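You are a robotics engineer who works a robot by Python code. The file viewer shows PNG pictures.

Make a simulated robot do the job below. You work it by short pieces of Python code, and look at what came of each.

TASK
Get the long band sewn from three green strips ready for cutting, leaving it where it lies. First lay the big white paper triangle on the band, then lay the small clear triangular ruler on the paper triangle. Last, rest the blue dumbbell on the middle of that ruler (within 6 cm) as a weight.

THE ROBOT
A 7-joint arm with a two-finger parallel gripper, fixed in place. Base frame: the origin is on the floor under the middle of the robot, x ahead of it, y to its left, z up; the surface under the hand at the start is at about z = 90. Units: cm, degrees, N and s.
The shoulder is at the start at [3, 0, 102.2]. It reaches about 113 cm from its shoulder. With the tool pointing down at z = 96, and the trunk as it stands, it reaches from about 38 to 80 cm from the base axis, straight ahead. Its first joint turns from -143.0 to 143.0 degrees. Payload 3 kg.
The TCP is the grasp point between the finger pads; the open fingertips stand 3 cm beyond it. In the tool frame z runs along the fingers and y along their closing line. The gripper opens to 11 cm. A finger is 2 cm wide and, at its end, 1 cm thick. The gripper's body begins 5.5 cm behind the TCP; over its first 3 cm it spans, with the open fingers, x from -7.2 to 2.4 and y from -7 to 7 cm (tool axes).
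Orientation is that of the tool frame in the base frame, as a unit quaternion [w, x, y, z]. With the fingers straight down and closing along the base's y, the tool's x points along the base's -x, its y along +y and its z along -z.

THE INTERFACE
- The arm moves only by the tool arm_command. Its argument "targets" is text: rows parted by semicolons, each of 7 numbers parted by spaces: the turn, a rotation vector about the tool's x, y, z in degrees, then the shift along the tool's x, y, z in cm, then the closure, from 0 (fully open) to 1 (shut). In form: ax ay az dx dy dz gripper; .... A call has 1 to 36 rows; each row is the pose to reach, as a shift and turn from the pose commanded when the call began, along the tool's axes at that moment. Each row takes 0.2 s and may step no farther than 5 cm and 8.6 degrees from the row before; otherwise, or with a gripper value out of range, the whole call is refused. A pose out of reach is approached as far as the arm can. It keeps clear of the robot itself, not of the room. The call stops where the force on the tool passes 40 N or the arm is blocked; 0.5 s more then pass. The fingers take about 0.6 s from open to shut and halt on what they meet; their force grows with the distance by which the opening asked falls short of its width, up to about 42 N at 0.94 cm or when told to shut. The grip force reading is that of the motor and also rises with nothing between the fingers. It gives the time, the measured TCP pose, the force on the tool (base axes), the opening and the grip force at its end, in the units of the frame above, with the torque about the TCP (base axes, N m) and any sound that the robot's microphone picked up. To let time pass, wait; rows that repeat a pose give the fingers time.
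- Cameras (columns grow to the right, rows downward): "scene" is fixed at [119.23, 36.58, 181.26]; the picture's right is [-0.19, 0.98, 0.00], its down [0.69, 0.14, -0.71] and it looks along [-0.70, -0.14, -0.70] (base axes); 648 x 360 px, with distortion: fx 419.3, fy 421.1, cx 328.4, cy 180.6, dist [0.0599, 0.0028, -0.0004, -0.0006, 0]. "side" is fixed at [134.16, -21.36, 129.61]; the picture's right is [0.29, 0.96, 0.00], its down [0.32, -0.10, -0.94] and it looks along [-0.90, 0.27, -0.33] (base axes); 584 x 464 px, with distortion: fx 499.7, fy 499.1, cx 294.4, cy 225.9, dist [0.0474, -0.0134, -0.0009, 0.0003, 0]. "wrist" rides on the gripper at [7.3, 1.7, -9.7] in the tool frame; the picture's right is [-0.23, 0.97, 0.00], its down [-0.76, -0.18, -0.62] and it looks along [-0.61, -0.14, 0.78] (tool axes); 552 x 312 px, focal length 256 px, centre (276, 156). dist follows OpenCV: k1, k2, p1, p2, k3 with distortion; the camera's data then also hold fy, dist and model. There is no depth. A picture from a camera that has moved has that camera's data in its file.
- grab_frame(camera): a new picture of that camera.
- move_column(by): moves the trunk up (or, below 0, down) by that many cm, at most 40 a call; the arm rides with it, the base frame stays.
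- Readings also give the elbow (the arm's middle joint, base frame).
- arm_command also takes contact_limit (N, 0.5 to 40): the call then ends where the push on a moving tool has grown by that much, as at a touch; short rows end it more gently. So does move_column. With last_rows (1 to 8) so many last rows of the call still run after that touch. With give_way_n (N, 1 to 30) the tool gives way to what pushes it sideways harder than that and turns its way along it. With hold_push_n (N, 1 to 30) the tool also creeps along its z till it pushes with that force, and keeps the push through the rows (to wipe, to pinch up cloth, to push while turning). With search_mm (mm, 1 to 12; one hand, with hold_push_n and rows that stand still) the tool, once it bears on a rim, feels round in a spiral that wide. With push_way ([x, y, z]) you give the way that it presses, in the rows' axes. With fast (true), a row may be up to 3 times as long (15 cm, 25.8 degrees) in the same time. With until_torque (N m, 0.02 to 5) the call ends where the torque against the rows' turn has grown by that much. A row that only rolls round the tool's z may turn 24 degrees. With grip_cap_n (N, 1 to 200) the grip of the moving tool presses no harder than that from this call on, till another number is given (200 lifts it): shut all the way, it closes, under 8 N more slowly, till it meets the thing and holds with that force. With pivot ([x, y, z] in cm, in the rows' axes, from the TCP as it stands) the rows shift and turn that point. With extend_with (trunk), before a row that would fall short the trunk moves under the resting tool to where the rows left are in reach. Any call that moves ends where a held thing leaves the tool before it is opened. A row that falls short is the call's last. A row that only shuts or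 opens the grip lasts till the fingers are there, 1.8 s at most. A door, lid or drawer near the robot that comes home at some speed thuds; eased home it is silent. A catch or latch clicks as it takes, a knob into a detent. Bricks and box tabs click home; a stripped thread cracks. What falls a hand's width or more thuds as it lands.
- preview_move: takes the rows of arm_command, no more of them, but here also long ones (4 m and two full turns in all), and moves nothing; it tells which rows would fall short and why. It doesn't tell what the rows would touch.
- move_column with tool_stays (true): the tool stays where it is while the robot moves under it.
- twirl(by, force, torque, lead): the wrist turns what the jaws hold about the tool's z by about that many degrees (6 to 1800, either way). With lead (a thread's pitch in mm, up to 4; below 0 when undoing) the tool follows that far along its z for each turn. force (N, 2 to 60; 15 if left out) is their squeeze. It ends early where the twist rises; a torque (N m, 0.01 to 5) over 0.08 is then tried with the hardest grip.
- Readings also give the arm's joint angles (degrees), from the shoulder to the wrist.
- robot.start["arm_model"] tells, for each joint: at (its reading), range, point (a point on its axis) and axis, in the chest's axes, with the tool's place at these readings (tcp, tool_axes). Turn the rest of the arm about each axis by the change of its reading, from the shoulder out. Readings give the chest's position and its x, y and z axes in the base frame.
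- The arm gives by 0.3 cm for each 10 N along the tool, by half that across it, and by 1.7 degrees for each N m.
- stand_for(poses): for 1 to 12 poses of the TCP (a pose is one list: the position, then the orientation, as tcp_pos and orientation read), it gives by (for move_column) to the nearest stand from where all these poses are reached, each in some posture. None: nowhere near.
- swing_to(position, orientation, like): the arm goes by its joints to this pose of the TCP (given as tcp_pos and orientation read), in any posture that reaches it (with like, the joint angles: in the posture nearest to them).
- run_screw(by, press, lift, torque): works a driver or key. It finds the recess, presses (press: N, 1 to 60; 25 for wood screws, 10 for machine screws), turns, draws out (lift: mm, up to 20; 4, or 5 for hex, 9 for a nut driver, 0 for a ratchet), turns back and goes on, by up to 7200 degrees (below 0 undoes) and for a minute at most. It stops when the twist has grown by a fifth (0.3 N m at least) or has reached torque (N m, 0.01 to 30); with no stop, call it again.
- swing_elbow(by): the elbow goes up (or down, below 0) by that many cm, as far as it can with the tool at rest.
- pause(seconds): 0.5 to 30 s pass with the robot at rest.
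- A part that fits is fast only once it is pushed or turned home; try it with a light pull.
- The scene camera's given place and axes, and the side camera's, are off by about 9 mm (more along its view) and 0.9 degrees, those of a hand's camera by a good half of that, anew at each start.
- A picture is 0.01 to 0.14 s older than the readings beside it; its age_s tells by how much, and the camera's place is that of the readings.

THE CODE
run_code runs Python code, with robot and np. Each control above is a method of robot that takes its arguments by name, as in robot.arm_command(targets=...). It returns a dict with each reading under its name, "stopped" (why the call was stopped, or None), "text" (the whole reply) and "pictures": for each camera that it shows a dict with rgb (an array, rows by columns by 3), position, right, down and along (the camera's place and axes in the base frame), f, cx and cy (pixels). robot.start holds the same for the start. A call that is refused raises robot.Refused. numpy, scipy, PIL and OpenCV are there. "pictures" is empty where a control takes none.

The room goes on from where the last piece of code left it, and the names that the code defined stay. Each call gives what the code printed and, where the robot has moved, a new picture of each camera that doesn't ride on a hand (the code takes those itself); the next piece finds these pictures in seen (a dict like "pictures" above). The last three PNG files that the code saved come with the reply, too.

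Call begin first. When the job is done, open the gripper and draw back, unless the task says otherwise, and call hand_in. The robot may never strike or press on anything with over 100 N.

Request:
begin()

```text
The code runs in /workdir/runs/start0.
clock: 0.0
tcp_pos: [52.69, 22.59, 111.93]
orientation: [-0.001, 0.0, 1.0, 0.001]
ft_force: [-0.1, -0.1, -0.9]
moment: [-0.01, -0.01, 0.02]
grip_width: 10.99
finger_force: 0.1
joint angles: [-19.5, 10.2, -4.7, 20.8, 8.8, 22.0, 20.7]
elbow: [33.66, 15.34, 149.19]
trunk travel left (down, up): [-40.0, 9.0]
chest position: [0.12, -0.07, 110.45]
chest axes: [[1.0, -0.0002, -0.0005], [0.0002, 1.0, 0.0], [0.0005, 0.0, 1.0]]
at 0 s; pictures: scene, side
```

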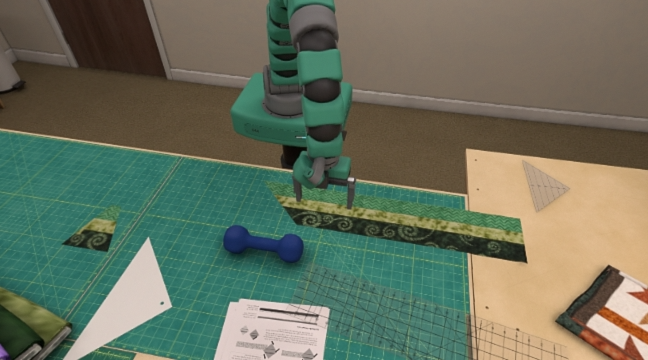

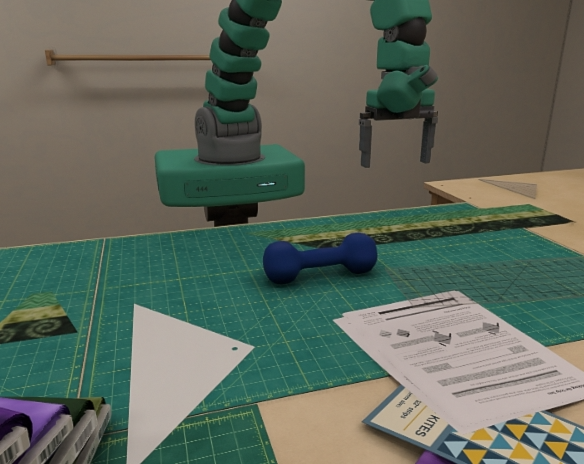

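```python
from PIL import Image
import cv2, os
print(robot.start.keys())
print(robot.start['arm_model'])
for k,p in robot.start['pictures'].items():
    print(k,{a:b for a,b in p.items() if a!='rgb'})
def save(p,name,s=2,crop=None):
    a=p['rgb'] if isinstance(p,dict) else p
    if crop: a=a[crop[1]:crop[3],crop[0]:crop[2]]
    Image.fromarray(cv2.resize(np.ascontiguousarray(a),None,fx=s,fy=s,interpolation=cv2.INTER_CUBIC)).save(name)
save(robot.start['pictures']['scene'],'scene.png',3)
save(robot.start['pictures']['side'],'side.png',3)
r=robot.grab_frame(camera='wrist')
print(r.keys())
print({a:b for a,b in r['pictures']['wrist'].items() if a!='rgb'})
save(r['pictures']['wrist'],'wrist.png',3)
```

```text
dict_keys(['stopped', 'text', 'clock', 'tcp_pos', 'orientation', 'ft_force', 'moment', 'grip_width', 'finger_force', 'joint angles', 'elbow', 'trunk travel left (down, up)', 'chest position', 'chest axes', 'pictures', 'arm_model'])
{'at': [-19.47, 10.21, -4.69, 20.84, 8.83, 21.99, 20.67], 'range': [[-141.0, 141.0], [-24.0, 37.0], [-36.0, 36.0], [-17.0, 37.0], [-164.0, 164.0], [-39.0, 39.0], [-172.0, 172.0]], 'point': [[2.94, 0.0, -8.35], [6.5, 1.26, 13.98], [13.21, 4.25, 26.35], [33.83, 15.46, 38.57], [39.98, 17.78, 35.63], [52.58, 22.52, 21.21], [52.58, 22.52, 15.21]], 'axis': [[0.0005, 0.0, -1.0], [-0.9999, 2.8285, -0.0005], [1.623, 0.5736, -1.0184], [-1.6283, 3.6102, -0.5617], [0.8546, 0.3221, -0.4073], [-1.0584, 2.8071, -0.0008], [0.0001, -0.0002, -1.0]], 'slides': [False, False, False, False, False, False, False], 'tcp': [52.58, 22.52, 1.71], 'tool_axes': [[-1.0, 0.0002, -0.0001], [0.0002, 1.0, -0.0002], [0.0001, -0.0002, -1.0]]}
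scene {'position': array([119.23,  36.58, 181.26]), 'right': array([-0.193 ,  0.9812,  0.    ]), 'down': array([ 0.6883,  0.1354, -0.7127]), 'along': array([-0.6993, -0.1376, -0.7015]), 'f': 419.3, 'cx': 328.4, 'cy': 180.6, 'fy': 421.1, 'dist': array([ 0.0599,  0.0028, -0.0004, -0.0006,  0.    ]), 'model': 'radial', 'age_s': 0.024}
wrist {'position': array([ 45.49,  24.2 , 121.82]), 'right': array([ 2.280e-01,  9.737e-01, -1.000e-04]), 'down': array([ 0.7608, -0.1781,  0.624 ]), 'along': array([ 0.6076, -0.1423, -0.7814]), 'f': 256.5, 'cx': 276.0, 'cy': 156.0, 'age_s': 0.031}
side {'position': array([134.16, -21.36, 129.61]), 'right': array([0.2881, 0.9576, 0.    ]), 'down': array([ 0.3171, -0.0954, -0.9436]), 'along': array([-0.9036,  0.2718, -0.3311]), 'f': 499.7, 'cx': 294.4, 'cy': 225.9, 'fy': 499.1, 'dist': array([ 0.0474, -0.0134, -0.0009,  0.0003,  0.    ]), 'model': 'radial', 'age_s': 0.022}
dict_keys(['stopped', 'text', 'taken', 'pictures'])
{'position': array([ 45.49,  24.2 , 121.82]), 'right': array([ 2.280e-01,  9.737e-01, -1.000e-04]), 'down': array([ 0.7608, -0.1781,  0.624 ]), 'along': array([ 0.6076, -0.1423, -0.7814]), 'f': 256.5, 'cx': 276.0, 'cy': 156.0, 'age_s': 0.031}
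at 0 s; pictures: scene.png, side.png, wrist.png
```

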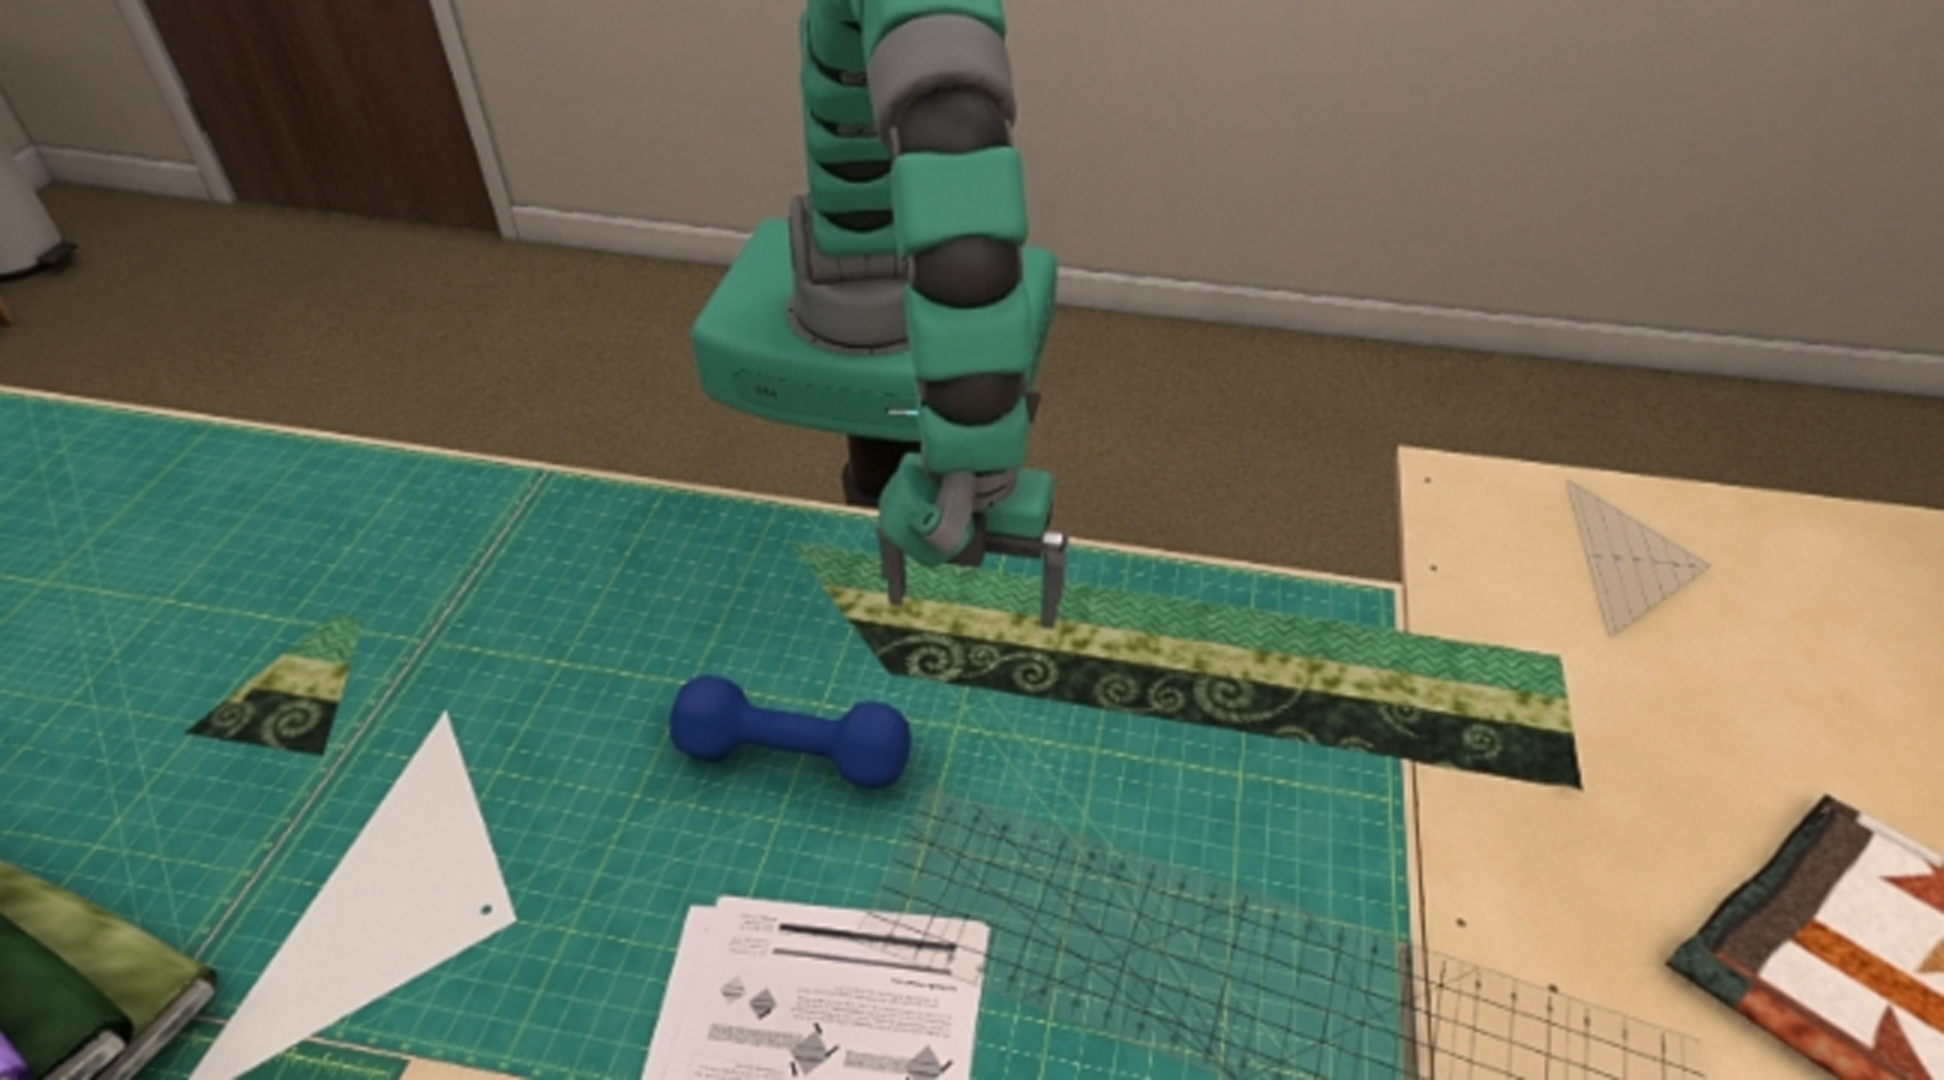

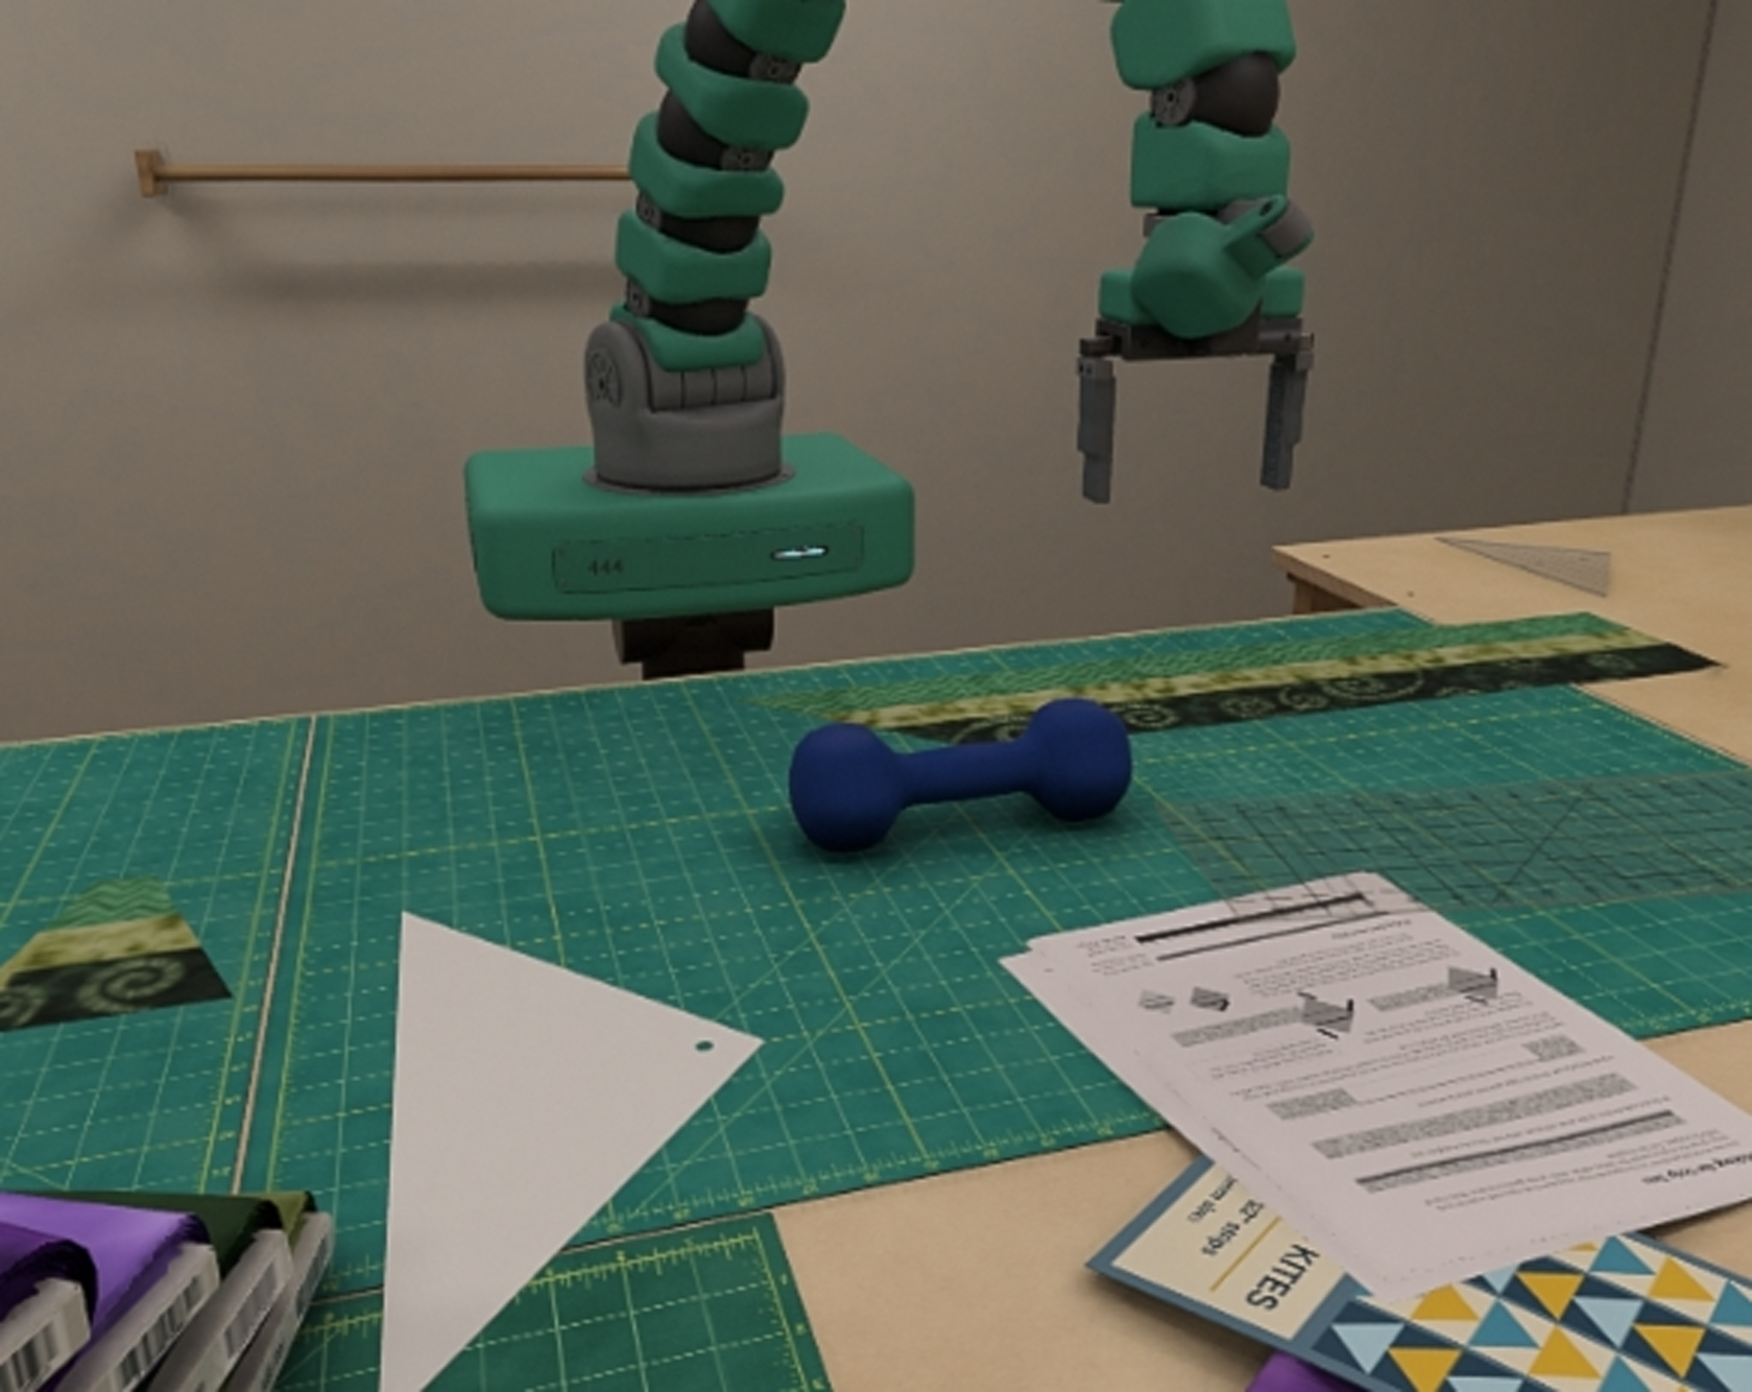

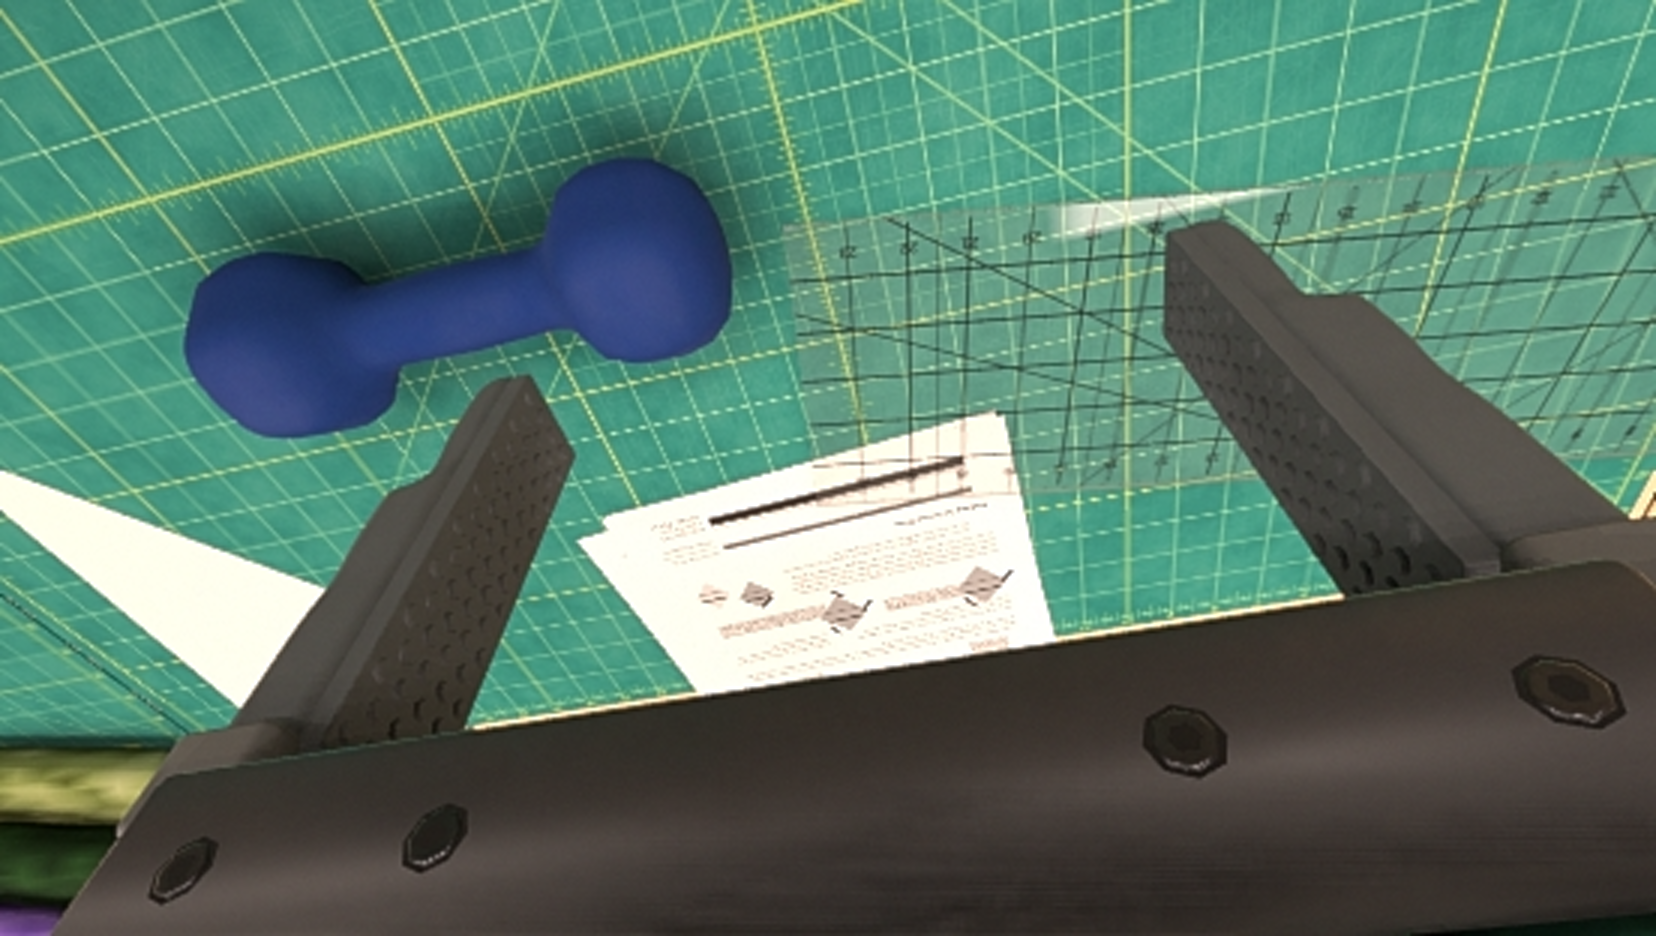

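```python
from scipy.spatial.transform import Rotation as Rot
def KD(p):
    K=np.array([[p['f'],0,p['cx']],[0,p.get('fy',p['f']),p['cy']],[0,0,1.]])
    D=np.array(p.get('dist',np.zeros(5)),float)
    return K,D
def RC(p): return np.array([p['right'],p['down'],p['along']],float)
def ray(p,u,v):
    K,D=KD(p)
    n=cv2.undistortPoints(np.array([[[u,v]]],float),K,D)[0,0]
    d=RC(p).T@np.array([n[0],n[1],1]); return d/np.linalg.norm(d)
def unp(p,u,v,z=90):
    d=ray(p,u,v); o=np.array(p['position']); return o+d*(z-o[2])/d[2]
def proj(p,X):
    X=np.atleast_2d(X).astype(float); K,D=KD(p)
    c=(X-np.array(p['position']))@RC(p).T
    x=c[:,0]/c[:,2]; y=c[:,1]/c[:,2]; r2=x*x+y*y
    k=1+D[0]*r2+D[1]*r2**2+D[4]*r2**3
    xd=x*k+2*D[2]*x*y+D[3]*(r2+2*x*x); yd=y*k+D[2]*(r2+2*y*y)+2*D[3]*x*y
    out=np.c_[K[0,0]*xd+K[0,2],K[1,1]*yd+K[1,2]]
    out[(c[:,2]<=0)|(r2>2.5)]=-1e4
    return out
def ortho(p,xr,yr,z=90,s=10,grid=10,name=None):
    # rows = x (growing downward), cols = y (growing right)
    xs=np.arange(xr[0],xr[1],1/s); ys=np.arange(yr[0],yr[1],1/s)
    Xg,Yg=np.meshgrid(xs,ys,indexing='ij')
    uv=proj(p,np.c_[Xg.ravel(),Yg.ravel(),np.full(Xg.size,z)]).reshape(len(xs),len(ys),2).astype(np.float32)
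    im=cv2.remap(p['rgb'],uv[...,0],uv[...,1],cv2.INTER_CUBIC)
    im=np.ascontiguousarray(im)
    if grid:
        for x in range(int(np.ceil(xr[0]/grid))*grid,int(xr[1]),grid):
            r=int(round((x-xr[0])*s)); cv2.putText(im,str(x),(2,r+4),0,0.45,(255,0,0),1)
            for y in range(int(np.ceil(yr[0]/grid))*grid,int(yr[1]),grid):
                c=int(round((y-yr[0])*s)); cv2.drawMarker(im,(c,r),(255,0,0),cv2.MARKER_CROSS,7,1)
        for y in range(int(np.ceil(yr[0]/grid))*grid,int(yr[1]),grid):
            c=int(round((y-yr[0])*s)); cv2.putText(im,str(y),(c-10,12),0,0.45,(255,0,0),1)
    if name: Image.fromarray(im).save(name)
    return im
S0=robot.start['pictures']['scene']; D0=robot.start['pictures']['side']
ortho(S0,(0,110),(-70,110),name='o1.png',s=9)
ortho(D0,(0,110),(-70,110),name='o2.png',s=9)
for n,(u,v) in dict(p1=(446,711),p2=(516,918),hole=(486,909),r1=(1567,480),r2=(1711,566),r3=(1611,637),b1=(795,545),b2=(889,673),b3=(1582,790),b4=(1561,657),tc=(1398,446),te=(1400,584),te2=(0,385)).items():
    print(n,unp(S0,(u-1)/3,(v-1)/3).round(1))
for n,(u,v) in dict(p1=(403,911),p2=(764,1042),hole=(704,1046),r1=(1436,539),r2=(1610,553),r3=(1608,597),b1=(748,703),b3=(1724,664),b4=(1590,613),tc=(1273,547)).items():
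    print(n,unp(D0,(u-1)/3,(v-1)/3).round(1))
```

```text
p1 [ 58.8 -24.9  90. ]
p2 [76.5 -9.5 90. ]
hole [ 76.2 -12.2  90. ]
r1 [ 6.8 78.1 90. ]
r2 [17.6 90.2 90. ]
r3 [29.3 79.3 90. ]
b1 [32.4 -0.6 90. ]
b2 [47.  13.1 90. ]
b3 [47.8 74.3 90. ]
b4 [32.8 74.5 90. ]
tc [ 4.4 60.7 90. ]
te [26.  60.2 90. ]
te2 [ 24.9 -96.1  90. ]
p1 [ 55.5 -25.4  90. ]
p2 [74.  -9.2 90. ]
hole [ 73.5 -11.9  90. ]
r1 [-0.3 81.1 90. ]
r2 [10.1 94.3 90. ]
r3 [23.5 82.4 90. ]
b1 [28.4 -0.4 90. ]
b3 [42.3 77.2 90. ]
b4 [27.3 77.2 90. ]
tc [-2.4 62.7 90. ]
at 0 s; pictures: o1.png, o2.png
```

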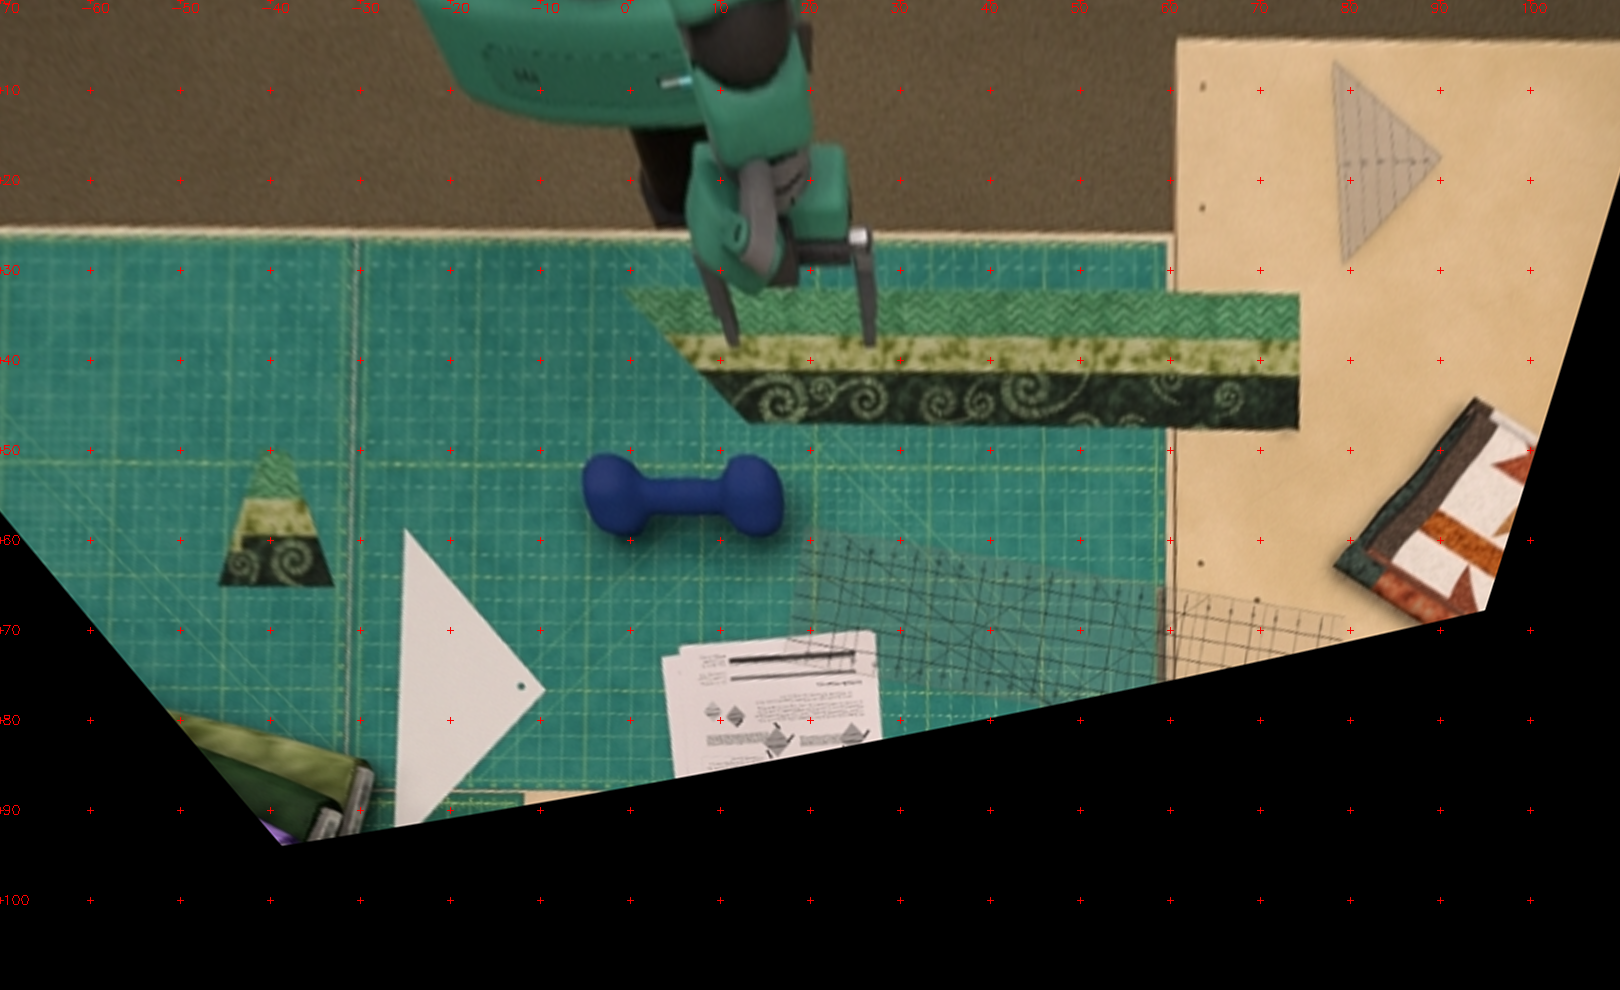

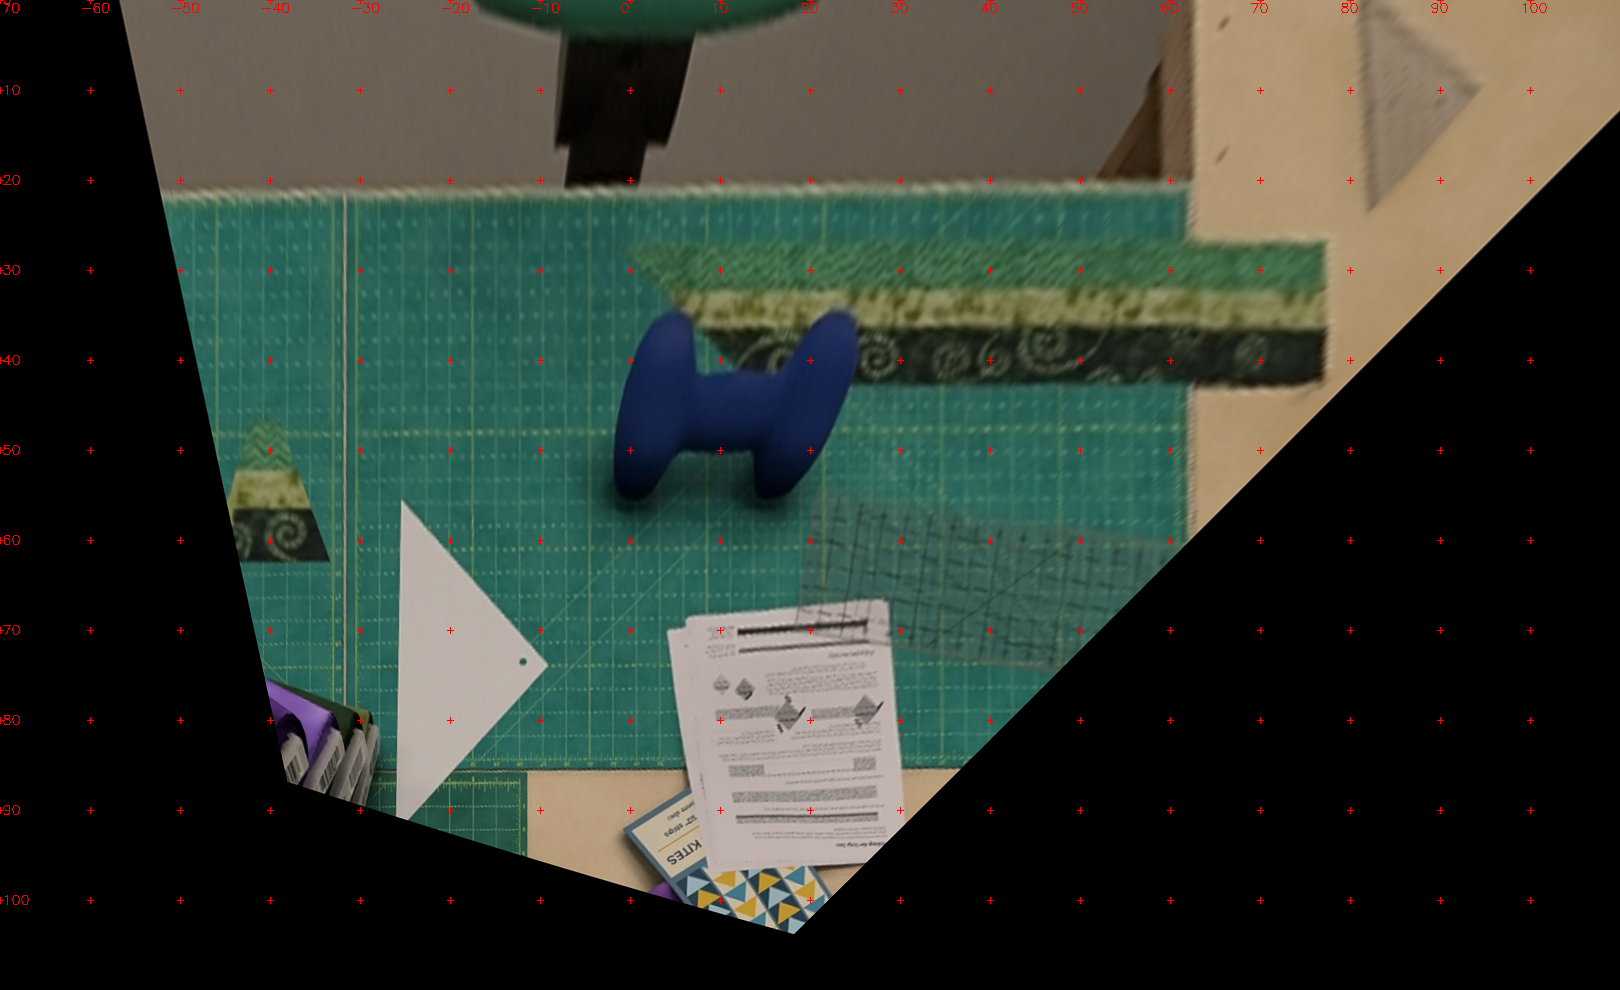

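```python
ST={'last':robot.start}
def q2R(q): return Rot.from_quat([q[1],q[2],q[3],q[0]]).as_matrix()
def R2q(R):
    q=Rot.from_matrix(R).as_quat(); return [float(q[3]),float(q[0]),float(q[1]),float(q[2])]
def cur():
    l=ST['last']; return np.array(l['tcp_pos'],float), q2R(l['orientation'])
def Rz(a): return Rot.from_euler('z',a,degrees=True).as_matrix()
def Ry(a): return Rot.from_euler('y',a,degrees=True).as_matrix()
def Rx(a): return Rot.from_euler('x',a,degrees=True).as_matrix()
RD=np.diag([-1.,1,-1])
def down(yaw=0): return Rz(yaw)@RD
def frame(z,y):
    z=np.array(z,float); z/=np.linalg.norm(z); y=np.array(y,float); y-=z*(y@z); y/=np.linalg.norm(y)
    return np.c_[np.cross(y,z),y,z]
def show(r):
    print('t',r.get('clock'),'pos',r.get('tcp_pos'),'q',r.get('orientation'),'F',r.get('ft_force'),'M',r.get('moment'),'w',r.get('grip_width'),'gf',r.get('finger_force'),'J',r.get('joint angles'),'trunk',r.get('trunk travel left (down, up)'),'stop',r.get('stopped'))
    for ln in r['text'].split('\n'):
        if any(k in ln.lower() for k in ['sound','short','heard','thud','left the']): print('   >>',ln)
G={'g':0.0}
def rows_to(P,R,g,step=3.0,astep=6.0,hold=0,p0=None,R0=None,g0=None):
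    if p0 is None: p0,R0=cur()
    d=R0.T@(np.array(P,float)-p0); rv=Rot.from_matrix(R0.T@R).as_rotvec(degrees=True)
    n=max(1,int(np.ceil(max(np.linalg.norm(d)/step,np.linalg.norm(rv)/astep))))
    rows=[list(rv*(i/n))+list(d*(i/n))+[g] for i in range(1,n+1)]
    rows+= [rows[-1]]*hold
    return rows
def fmt(rows): return '; '.join(' '.join('%.3f'%v for v in r) for r in rows)
def go(P=None,R=None,g=None,step=3.0,astep=6.0,hold=0,quiet=False,**kw):
    p0,R0=cur()
    if P is None: P=p0
    if R is None: R=R0
    if g is None: g=G['g']
    G['g']=g
    while True:
        rows=rows_to(P,R,g,step,astep,hold)
        last=len(rows)<=36
        r=robot.arm_command(targets=fmt(rows[:36]),**kw); ST['last']=r
        if last or r['stopped']: break
        if np.linalg.norm(np.array(r['tcp_pos'])-p0)<0.05 and np.allclose(cur()[1],R0,atol=1e-3): break
        p0,R0=cur()
    if not quiet: show(r)
    return r
def pv(P,R):
    rows=rows_to(P,R,G['g'],step=12,astep=20)
    r=robot.preview_move(targets=fmt(rows)); print(r['text']); return r
def wrist(name=None,s=3):
    p=robot.grab_frame(camera='wrist')['pictures']['wrist']
    if name: save(p,name,s)
    return p
def sf(*poses):
    r=robot.stand_for(poses=[[float(a) for a in P]+R2q(R) for P,R in poses]); return r['text']
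print('ruler',sf(([18,82,93],down(78))))
print('ruler',sf(([15,82,93],down(0))))
print('paper',sf(([72,-20,93],down(0))))
print('paper',sf(([77,-20,93],down(0))))
print('edge',sf(([28,-25,93],down(0))))
print('edge',sf(([28,-35,93],down(0))))
for y in (-50,-40,-30,20,30,40,50):
    print('horiz',y,sf(([25,y,90.5],frame([1,0,0],[0,0,1]))),'|',sf(([25,y,90.5],frame([1,0,0],[0,0,-1]))))
```

```text
ruler by: None
ruler by: None
paper by: 0.0
paper by: 0.0
edge by: 0.0
edge by: 0.0
horiz -50 by: 0.0 | by: 0.0
horiz -40 by: 0.0 | by: 0.0
horiz -30 by: 0.0 | by: 0.0
horiz 20 by: None | by: None
horiz 30 by: 0.0 | by: 0.0
horiz 40 by: 0.0 | by: 0.0
horiz 50 by: 0.0 | by: 0.0
at 0 s; pictures: scene, side
```

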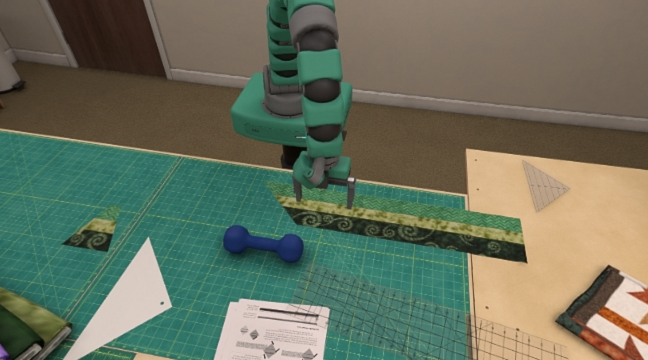

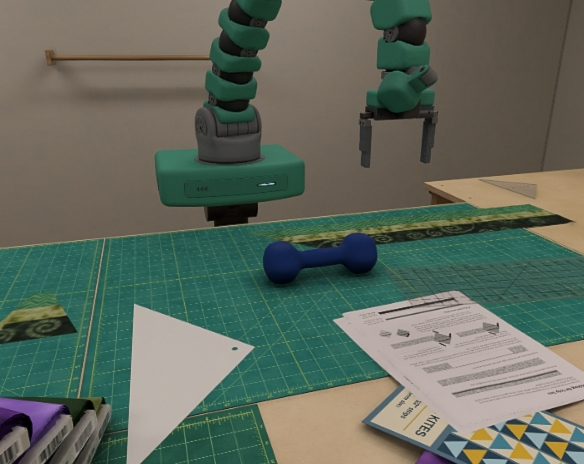

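```python
go([55,-20,113],down(0),step=4)
W1=wrist('w.png')
ortho(W1,(40,105),(-55,15),name='o1.png',s=15,grid=5)
```

```text
t 3.4 pos [54.99, -20.08, 113.52] q [-0.001, 0.0, 1.0, 0.001] F [0.0, 0.5, 0.3] M [0.02, 0.0, -0.03] w 10.99 gf 0.1 J [11.5, 10.4, 8.5, 19.4, -15.5, 23.6, -15.3] trunk [-40.0, 9.0] stop None
at 3 s; pictures: scene, side, w.png, o1.png
```

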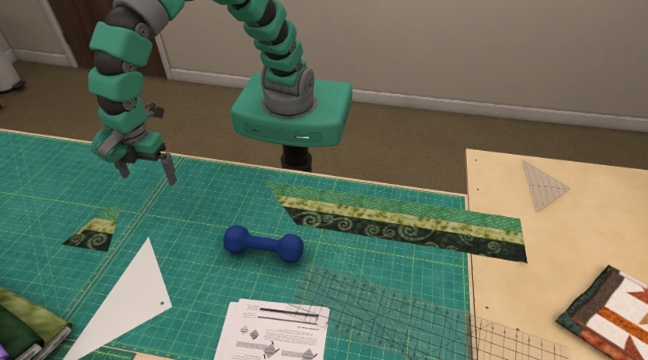

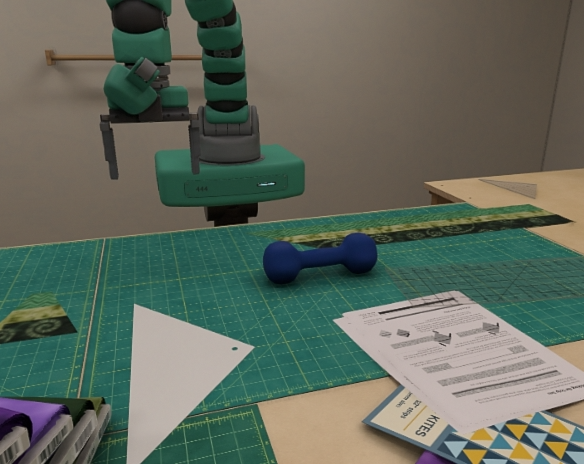

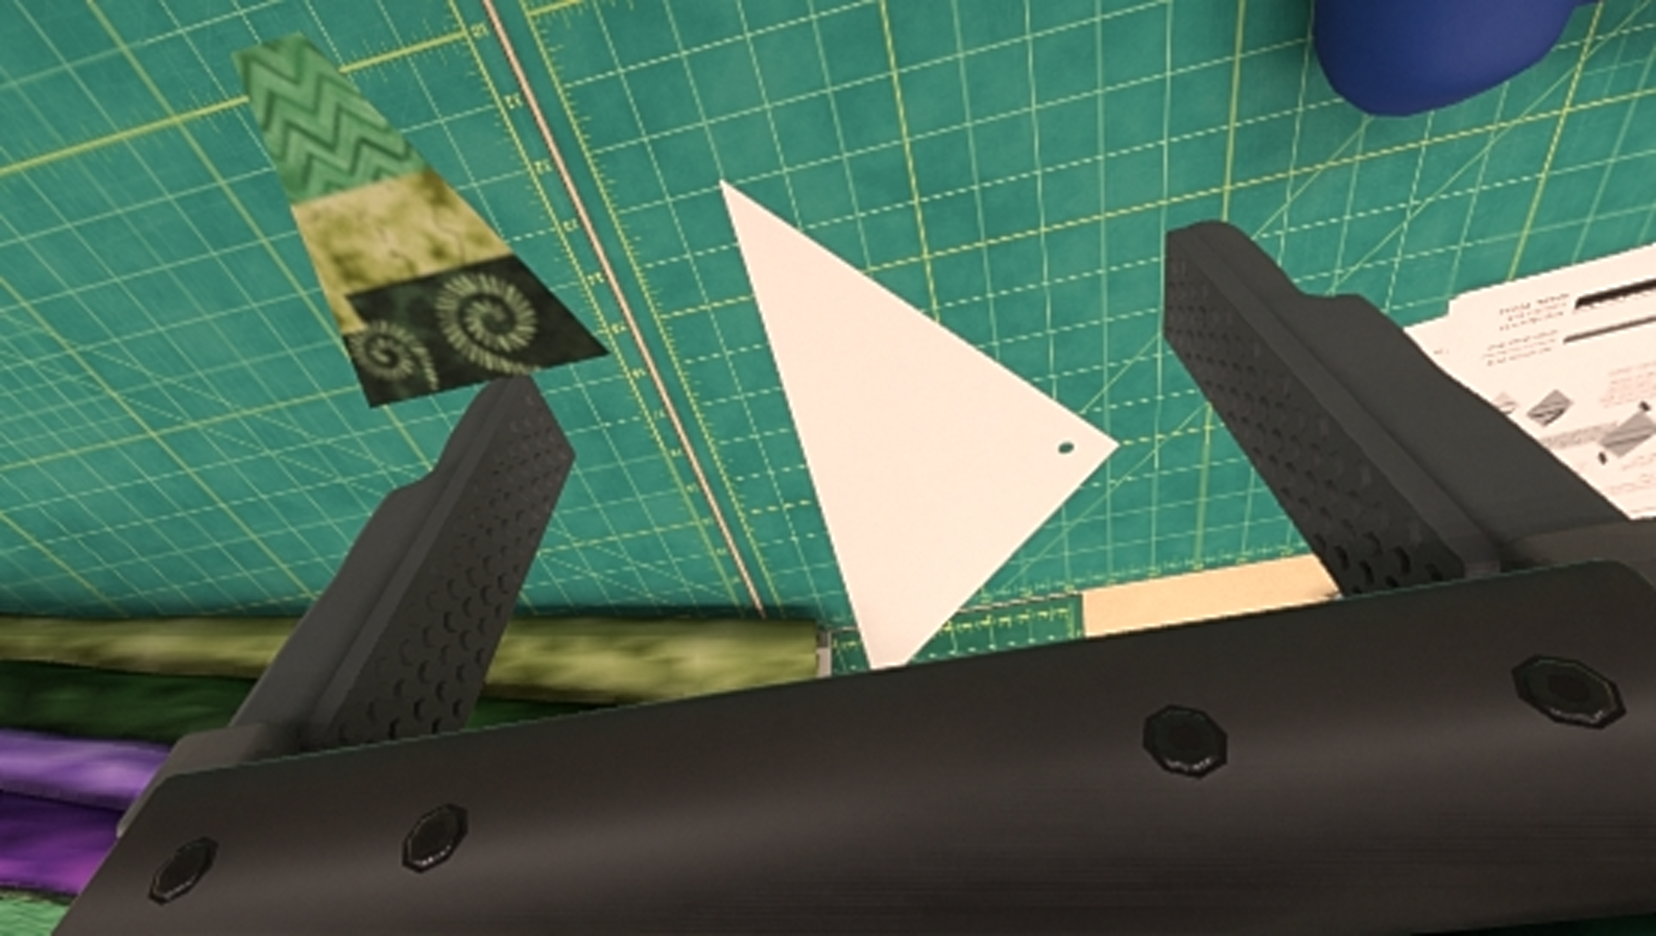

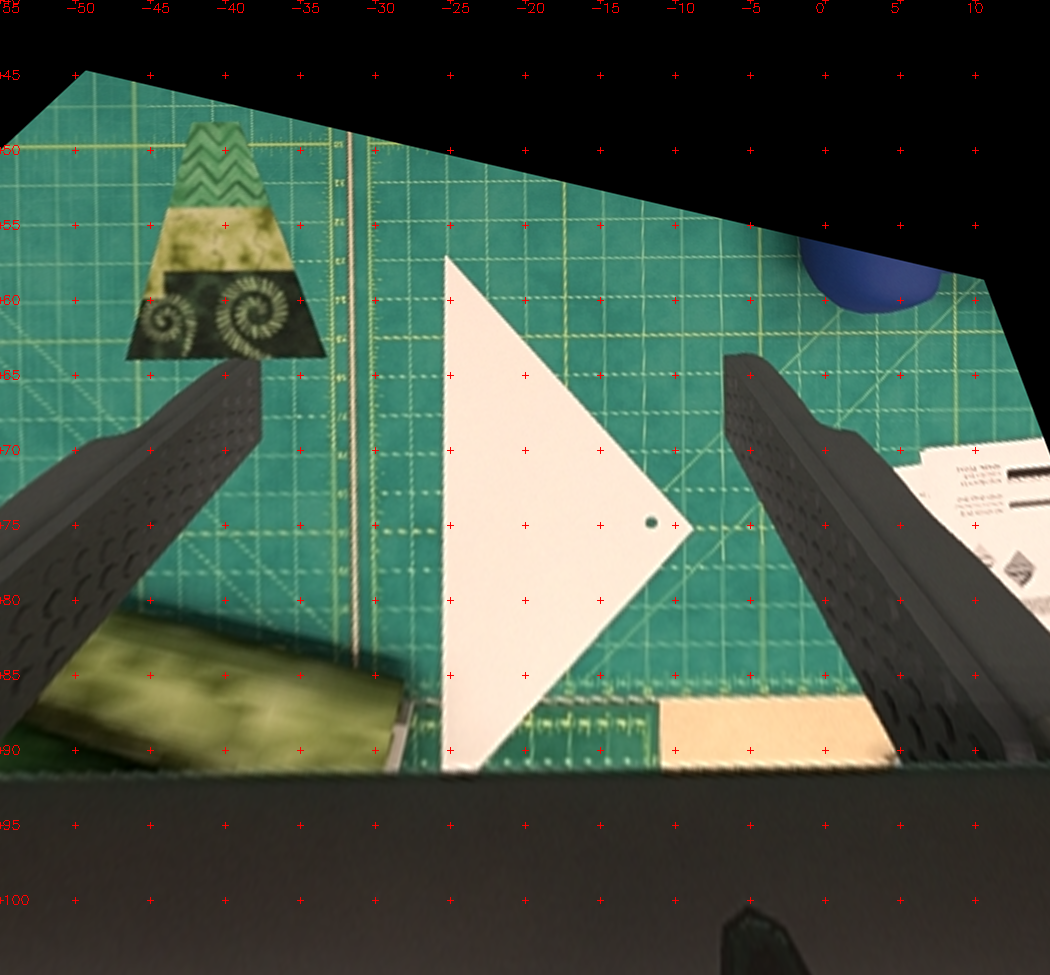

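```python
go([55,-15,97],down(0),g=1.0,hold=2)
go([55,-15,95],down(0),hold=2)
r=go([55,-15,92],down(0),step=0.15,contact_limit=2.0)
r=robot.pause(seconds=0.6); ST['last']=r; show(r); print(r['text'])
W2=wrist('w.png')
```

```text
t 5.1 pos [55.21, -15.19, 96.78] q [0.0, 0.0, 1.0, -0.002] F [0.6, -0.2, 0.1] M [0.0, -0.03, 0.01] w 0.0 gf 30.8 J [10.9, 14.0, 6.3, 23.8, -14.0, 14.2, -9.0] trunk [-40.0, 9.0] stop None
t 5.7 pos [54.93, -14.75, 95.05] q [0.001, 0.0, 1.0, 0.0] F [0.0, -0.5, 0.0] M [0.0, -0.01, 0.0] w 0.0 gf 30.7 J [11.1, 14.5, 6.2, 24.2, -14.0, 13.2, -8.8] trunk [-40.0, 9.0] stop None
t 9.2 pos [54.89, -15.05, 93.17] q [0.003, 0.0, 1.0, 0.0] F [1.4, 0.7, 2.3] M [0.02, 0.01, 0.0] w 0.0 gf 30.7 J [11.2, 15.2, 6.2, 24.3, -14.1, 12.4, -8.8] trunk [-40.0, 9.0] stop stopped in row 15: the force on the tool changed by as much as was asked; the commanded pose now lies on the row's line, as far along as the tool got
t 9.8 pos [54.89, -15.05, 93.17] q [0.003, 0.0, 1.0, 0.0] F [0.6, 0.9, 2.5] M [0.0, 0.02, -0.01] w 0.0 gf 30.9 J [11.2, 15.2, 6.2, 24.3, -14.1, 12.4, -8.8] trunk [-40.0, 9.0] stop None
clock: 9.8
tcp_pos: [54.89, -15.05, 93.17]
orientation: [0.003, 0.0, 1.0, 0.0]
ft_force: [0.6, 0.9, 2.5]
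mean force: [1.31, 1.03, 2.6]
moment: [0.0, 0.02, -0.01]
grip_width: 0.0
finger_force: 30.9
joint angles: [11.2, 15.2, 6.2, 24.3, -14.1, 12.4, -8.8]
elbow: [42.03, -12.89, 137.35]
trunk travel left (down, up): [-40.0, 9.0]
chest position: [0.12, -0.07, 110.45]
chest axes: [[1.0, 0.0, -0.0006], [0.0, 1.0, 0.0], [0.0006, 0.0, 1.0]]
at 10 s; pictures: scene, side, w.png
```

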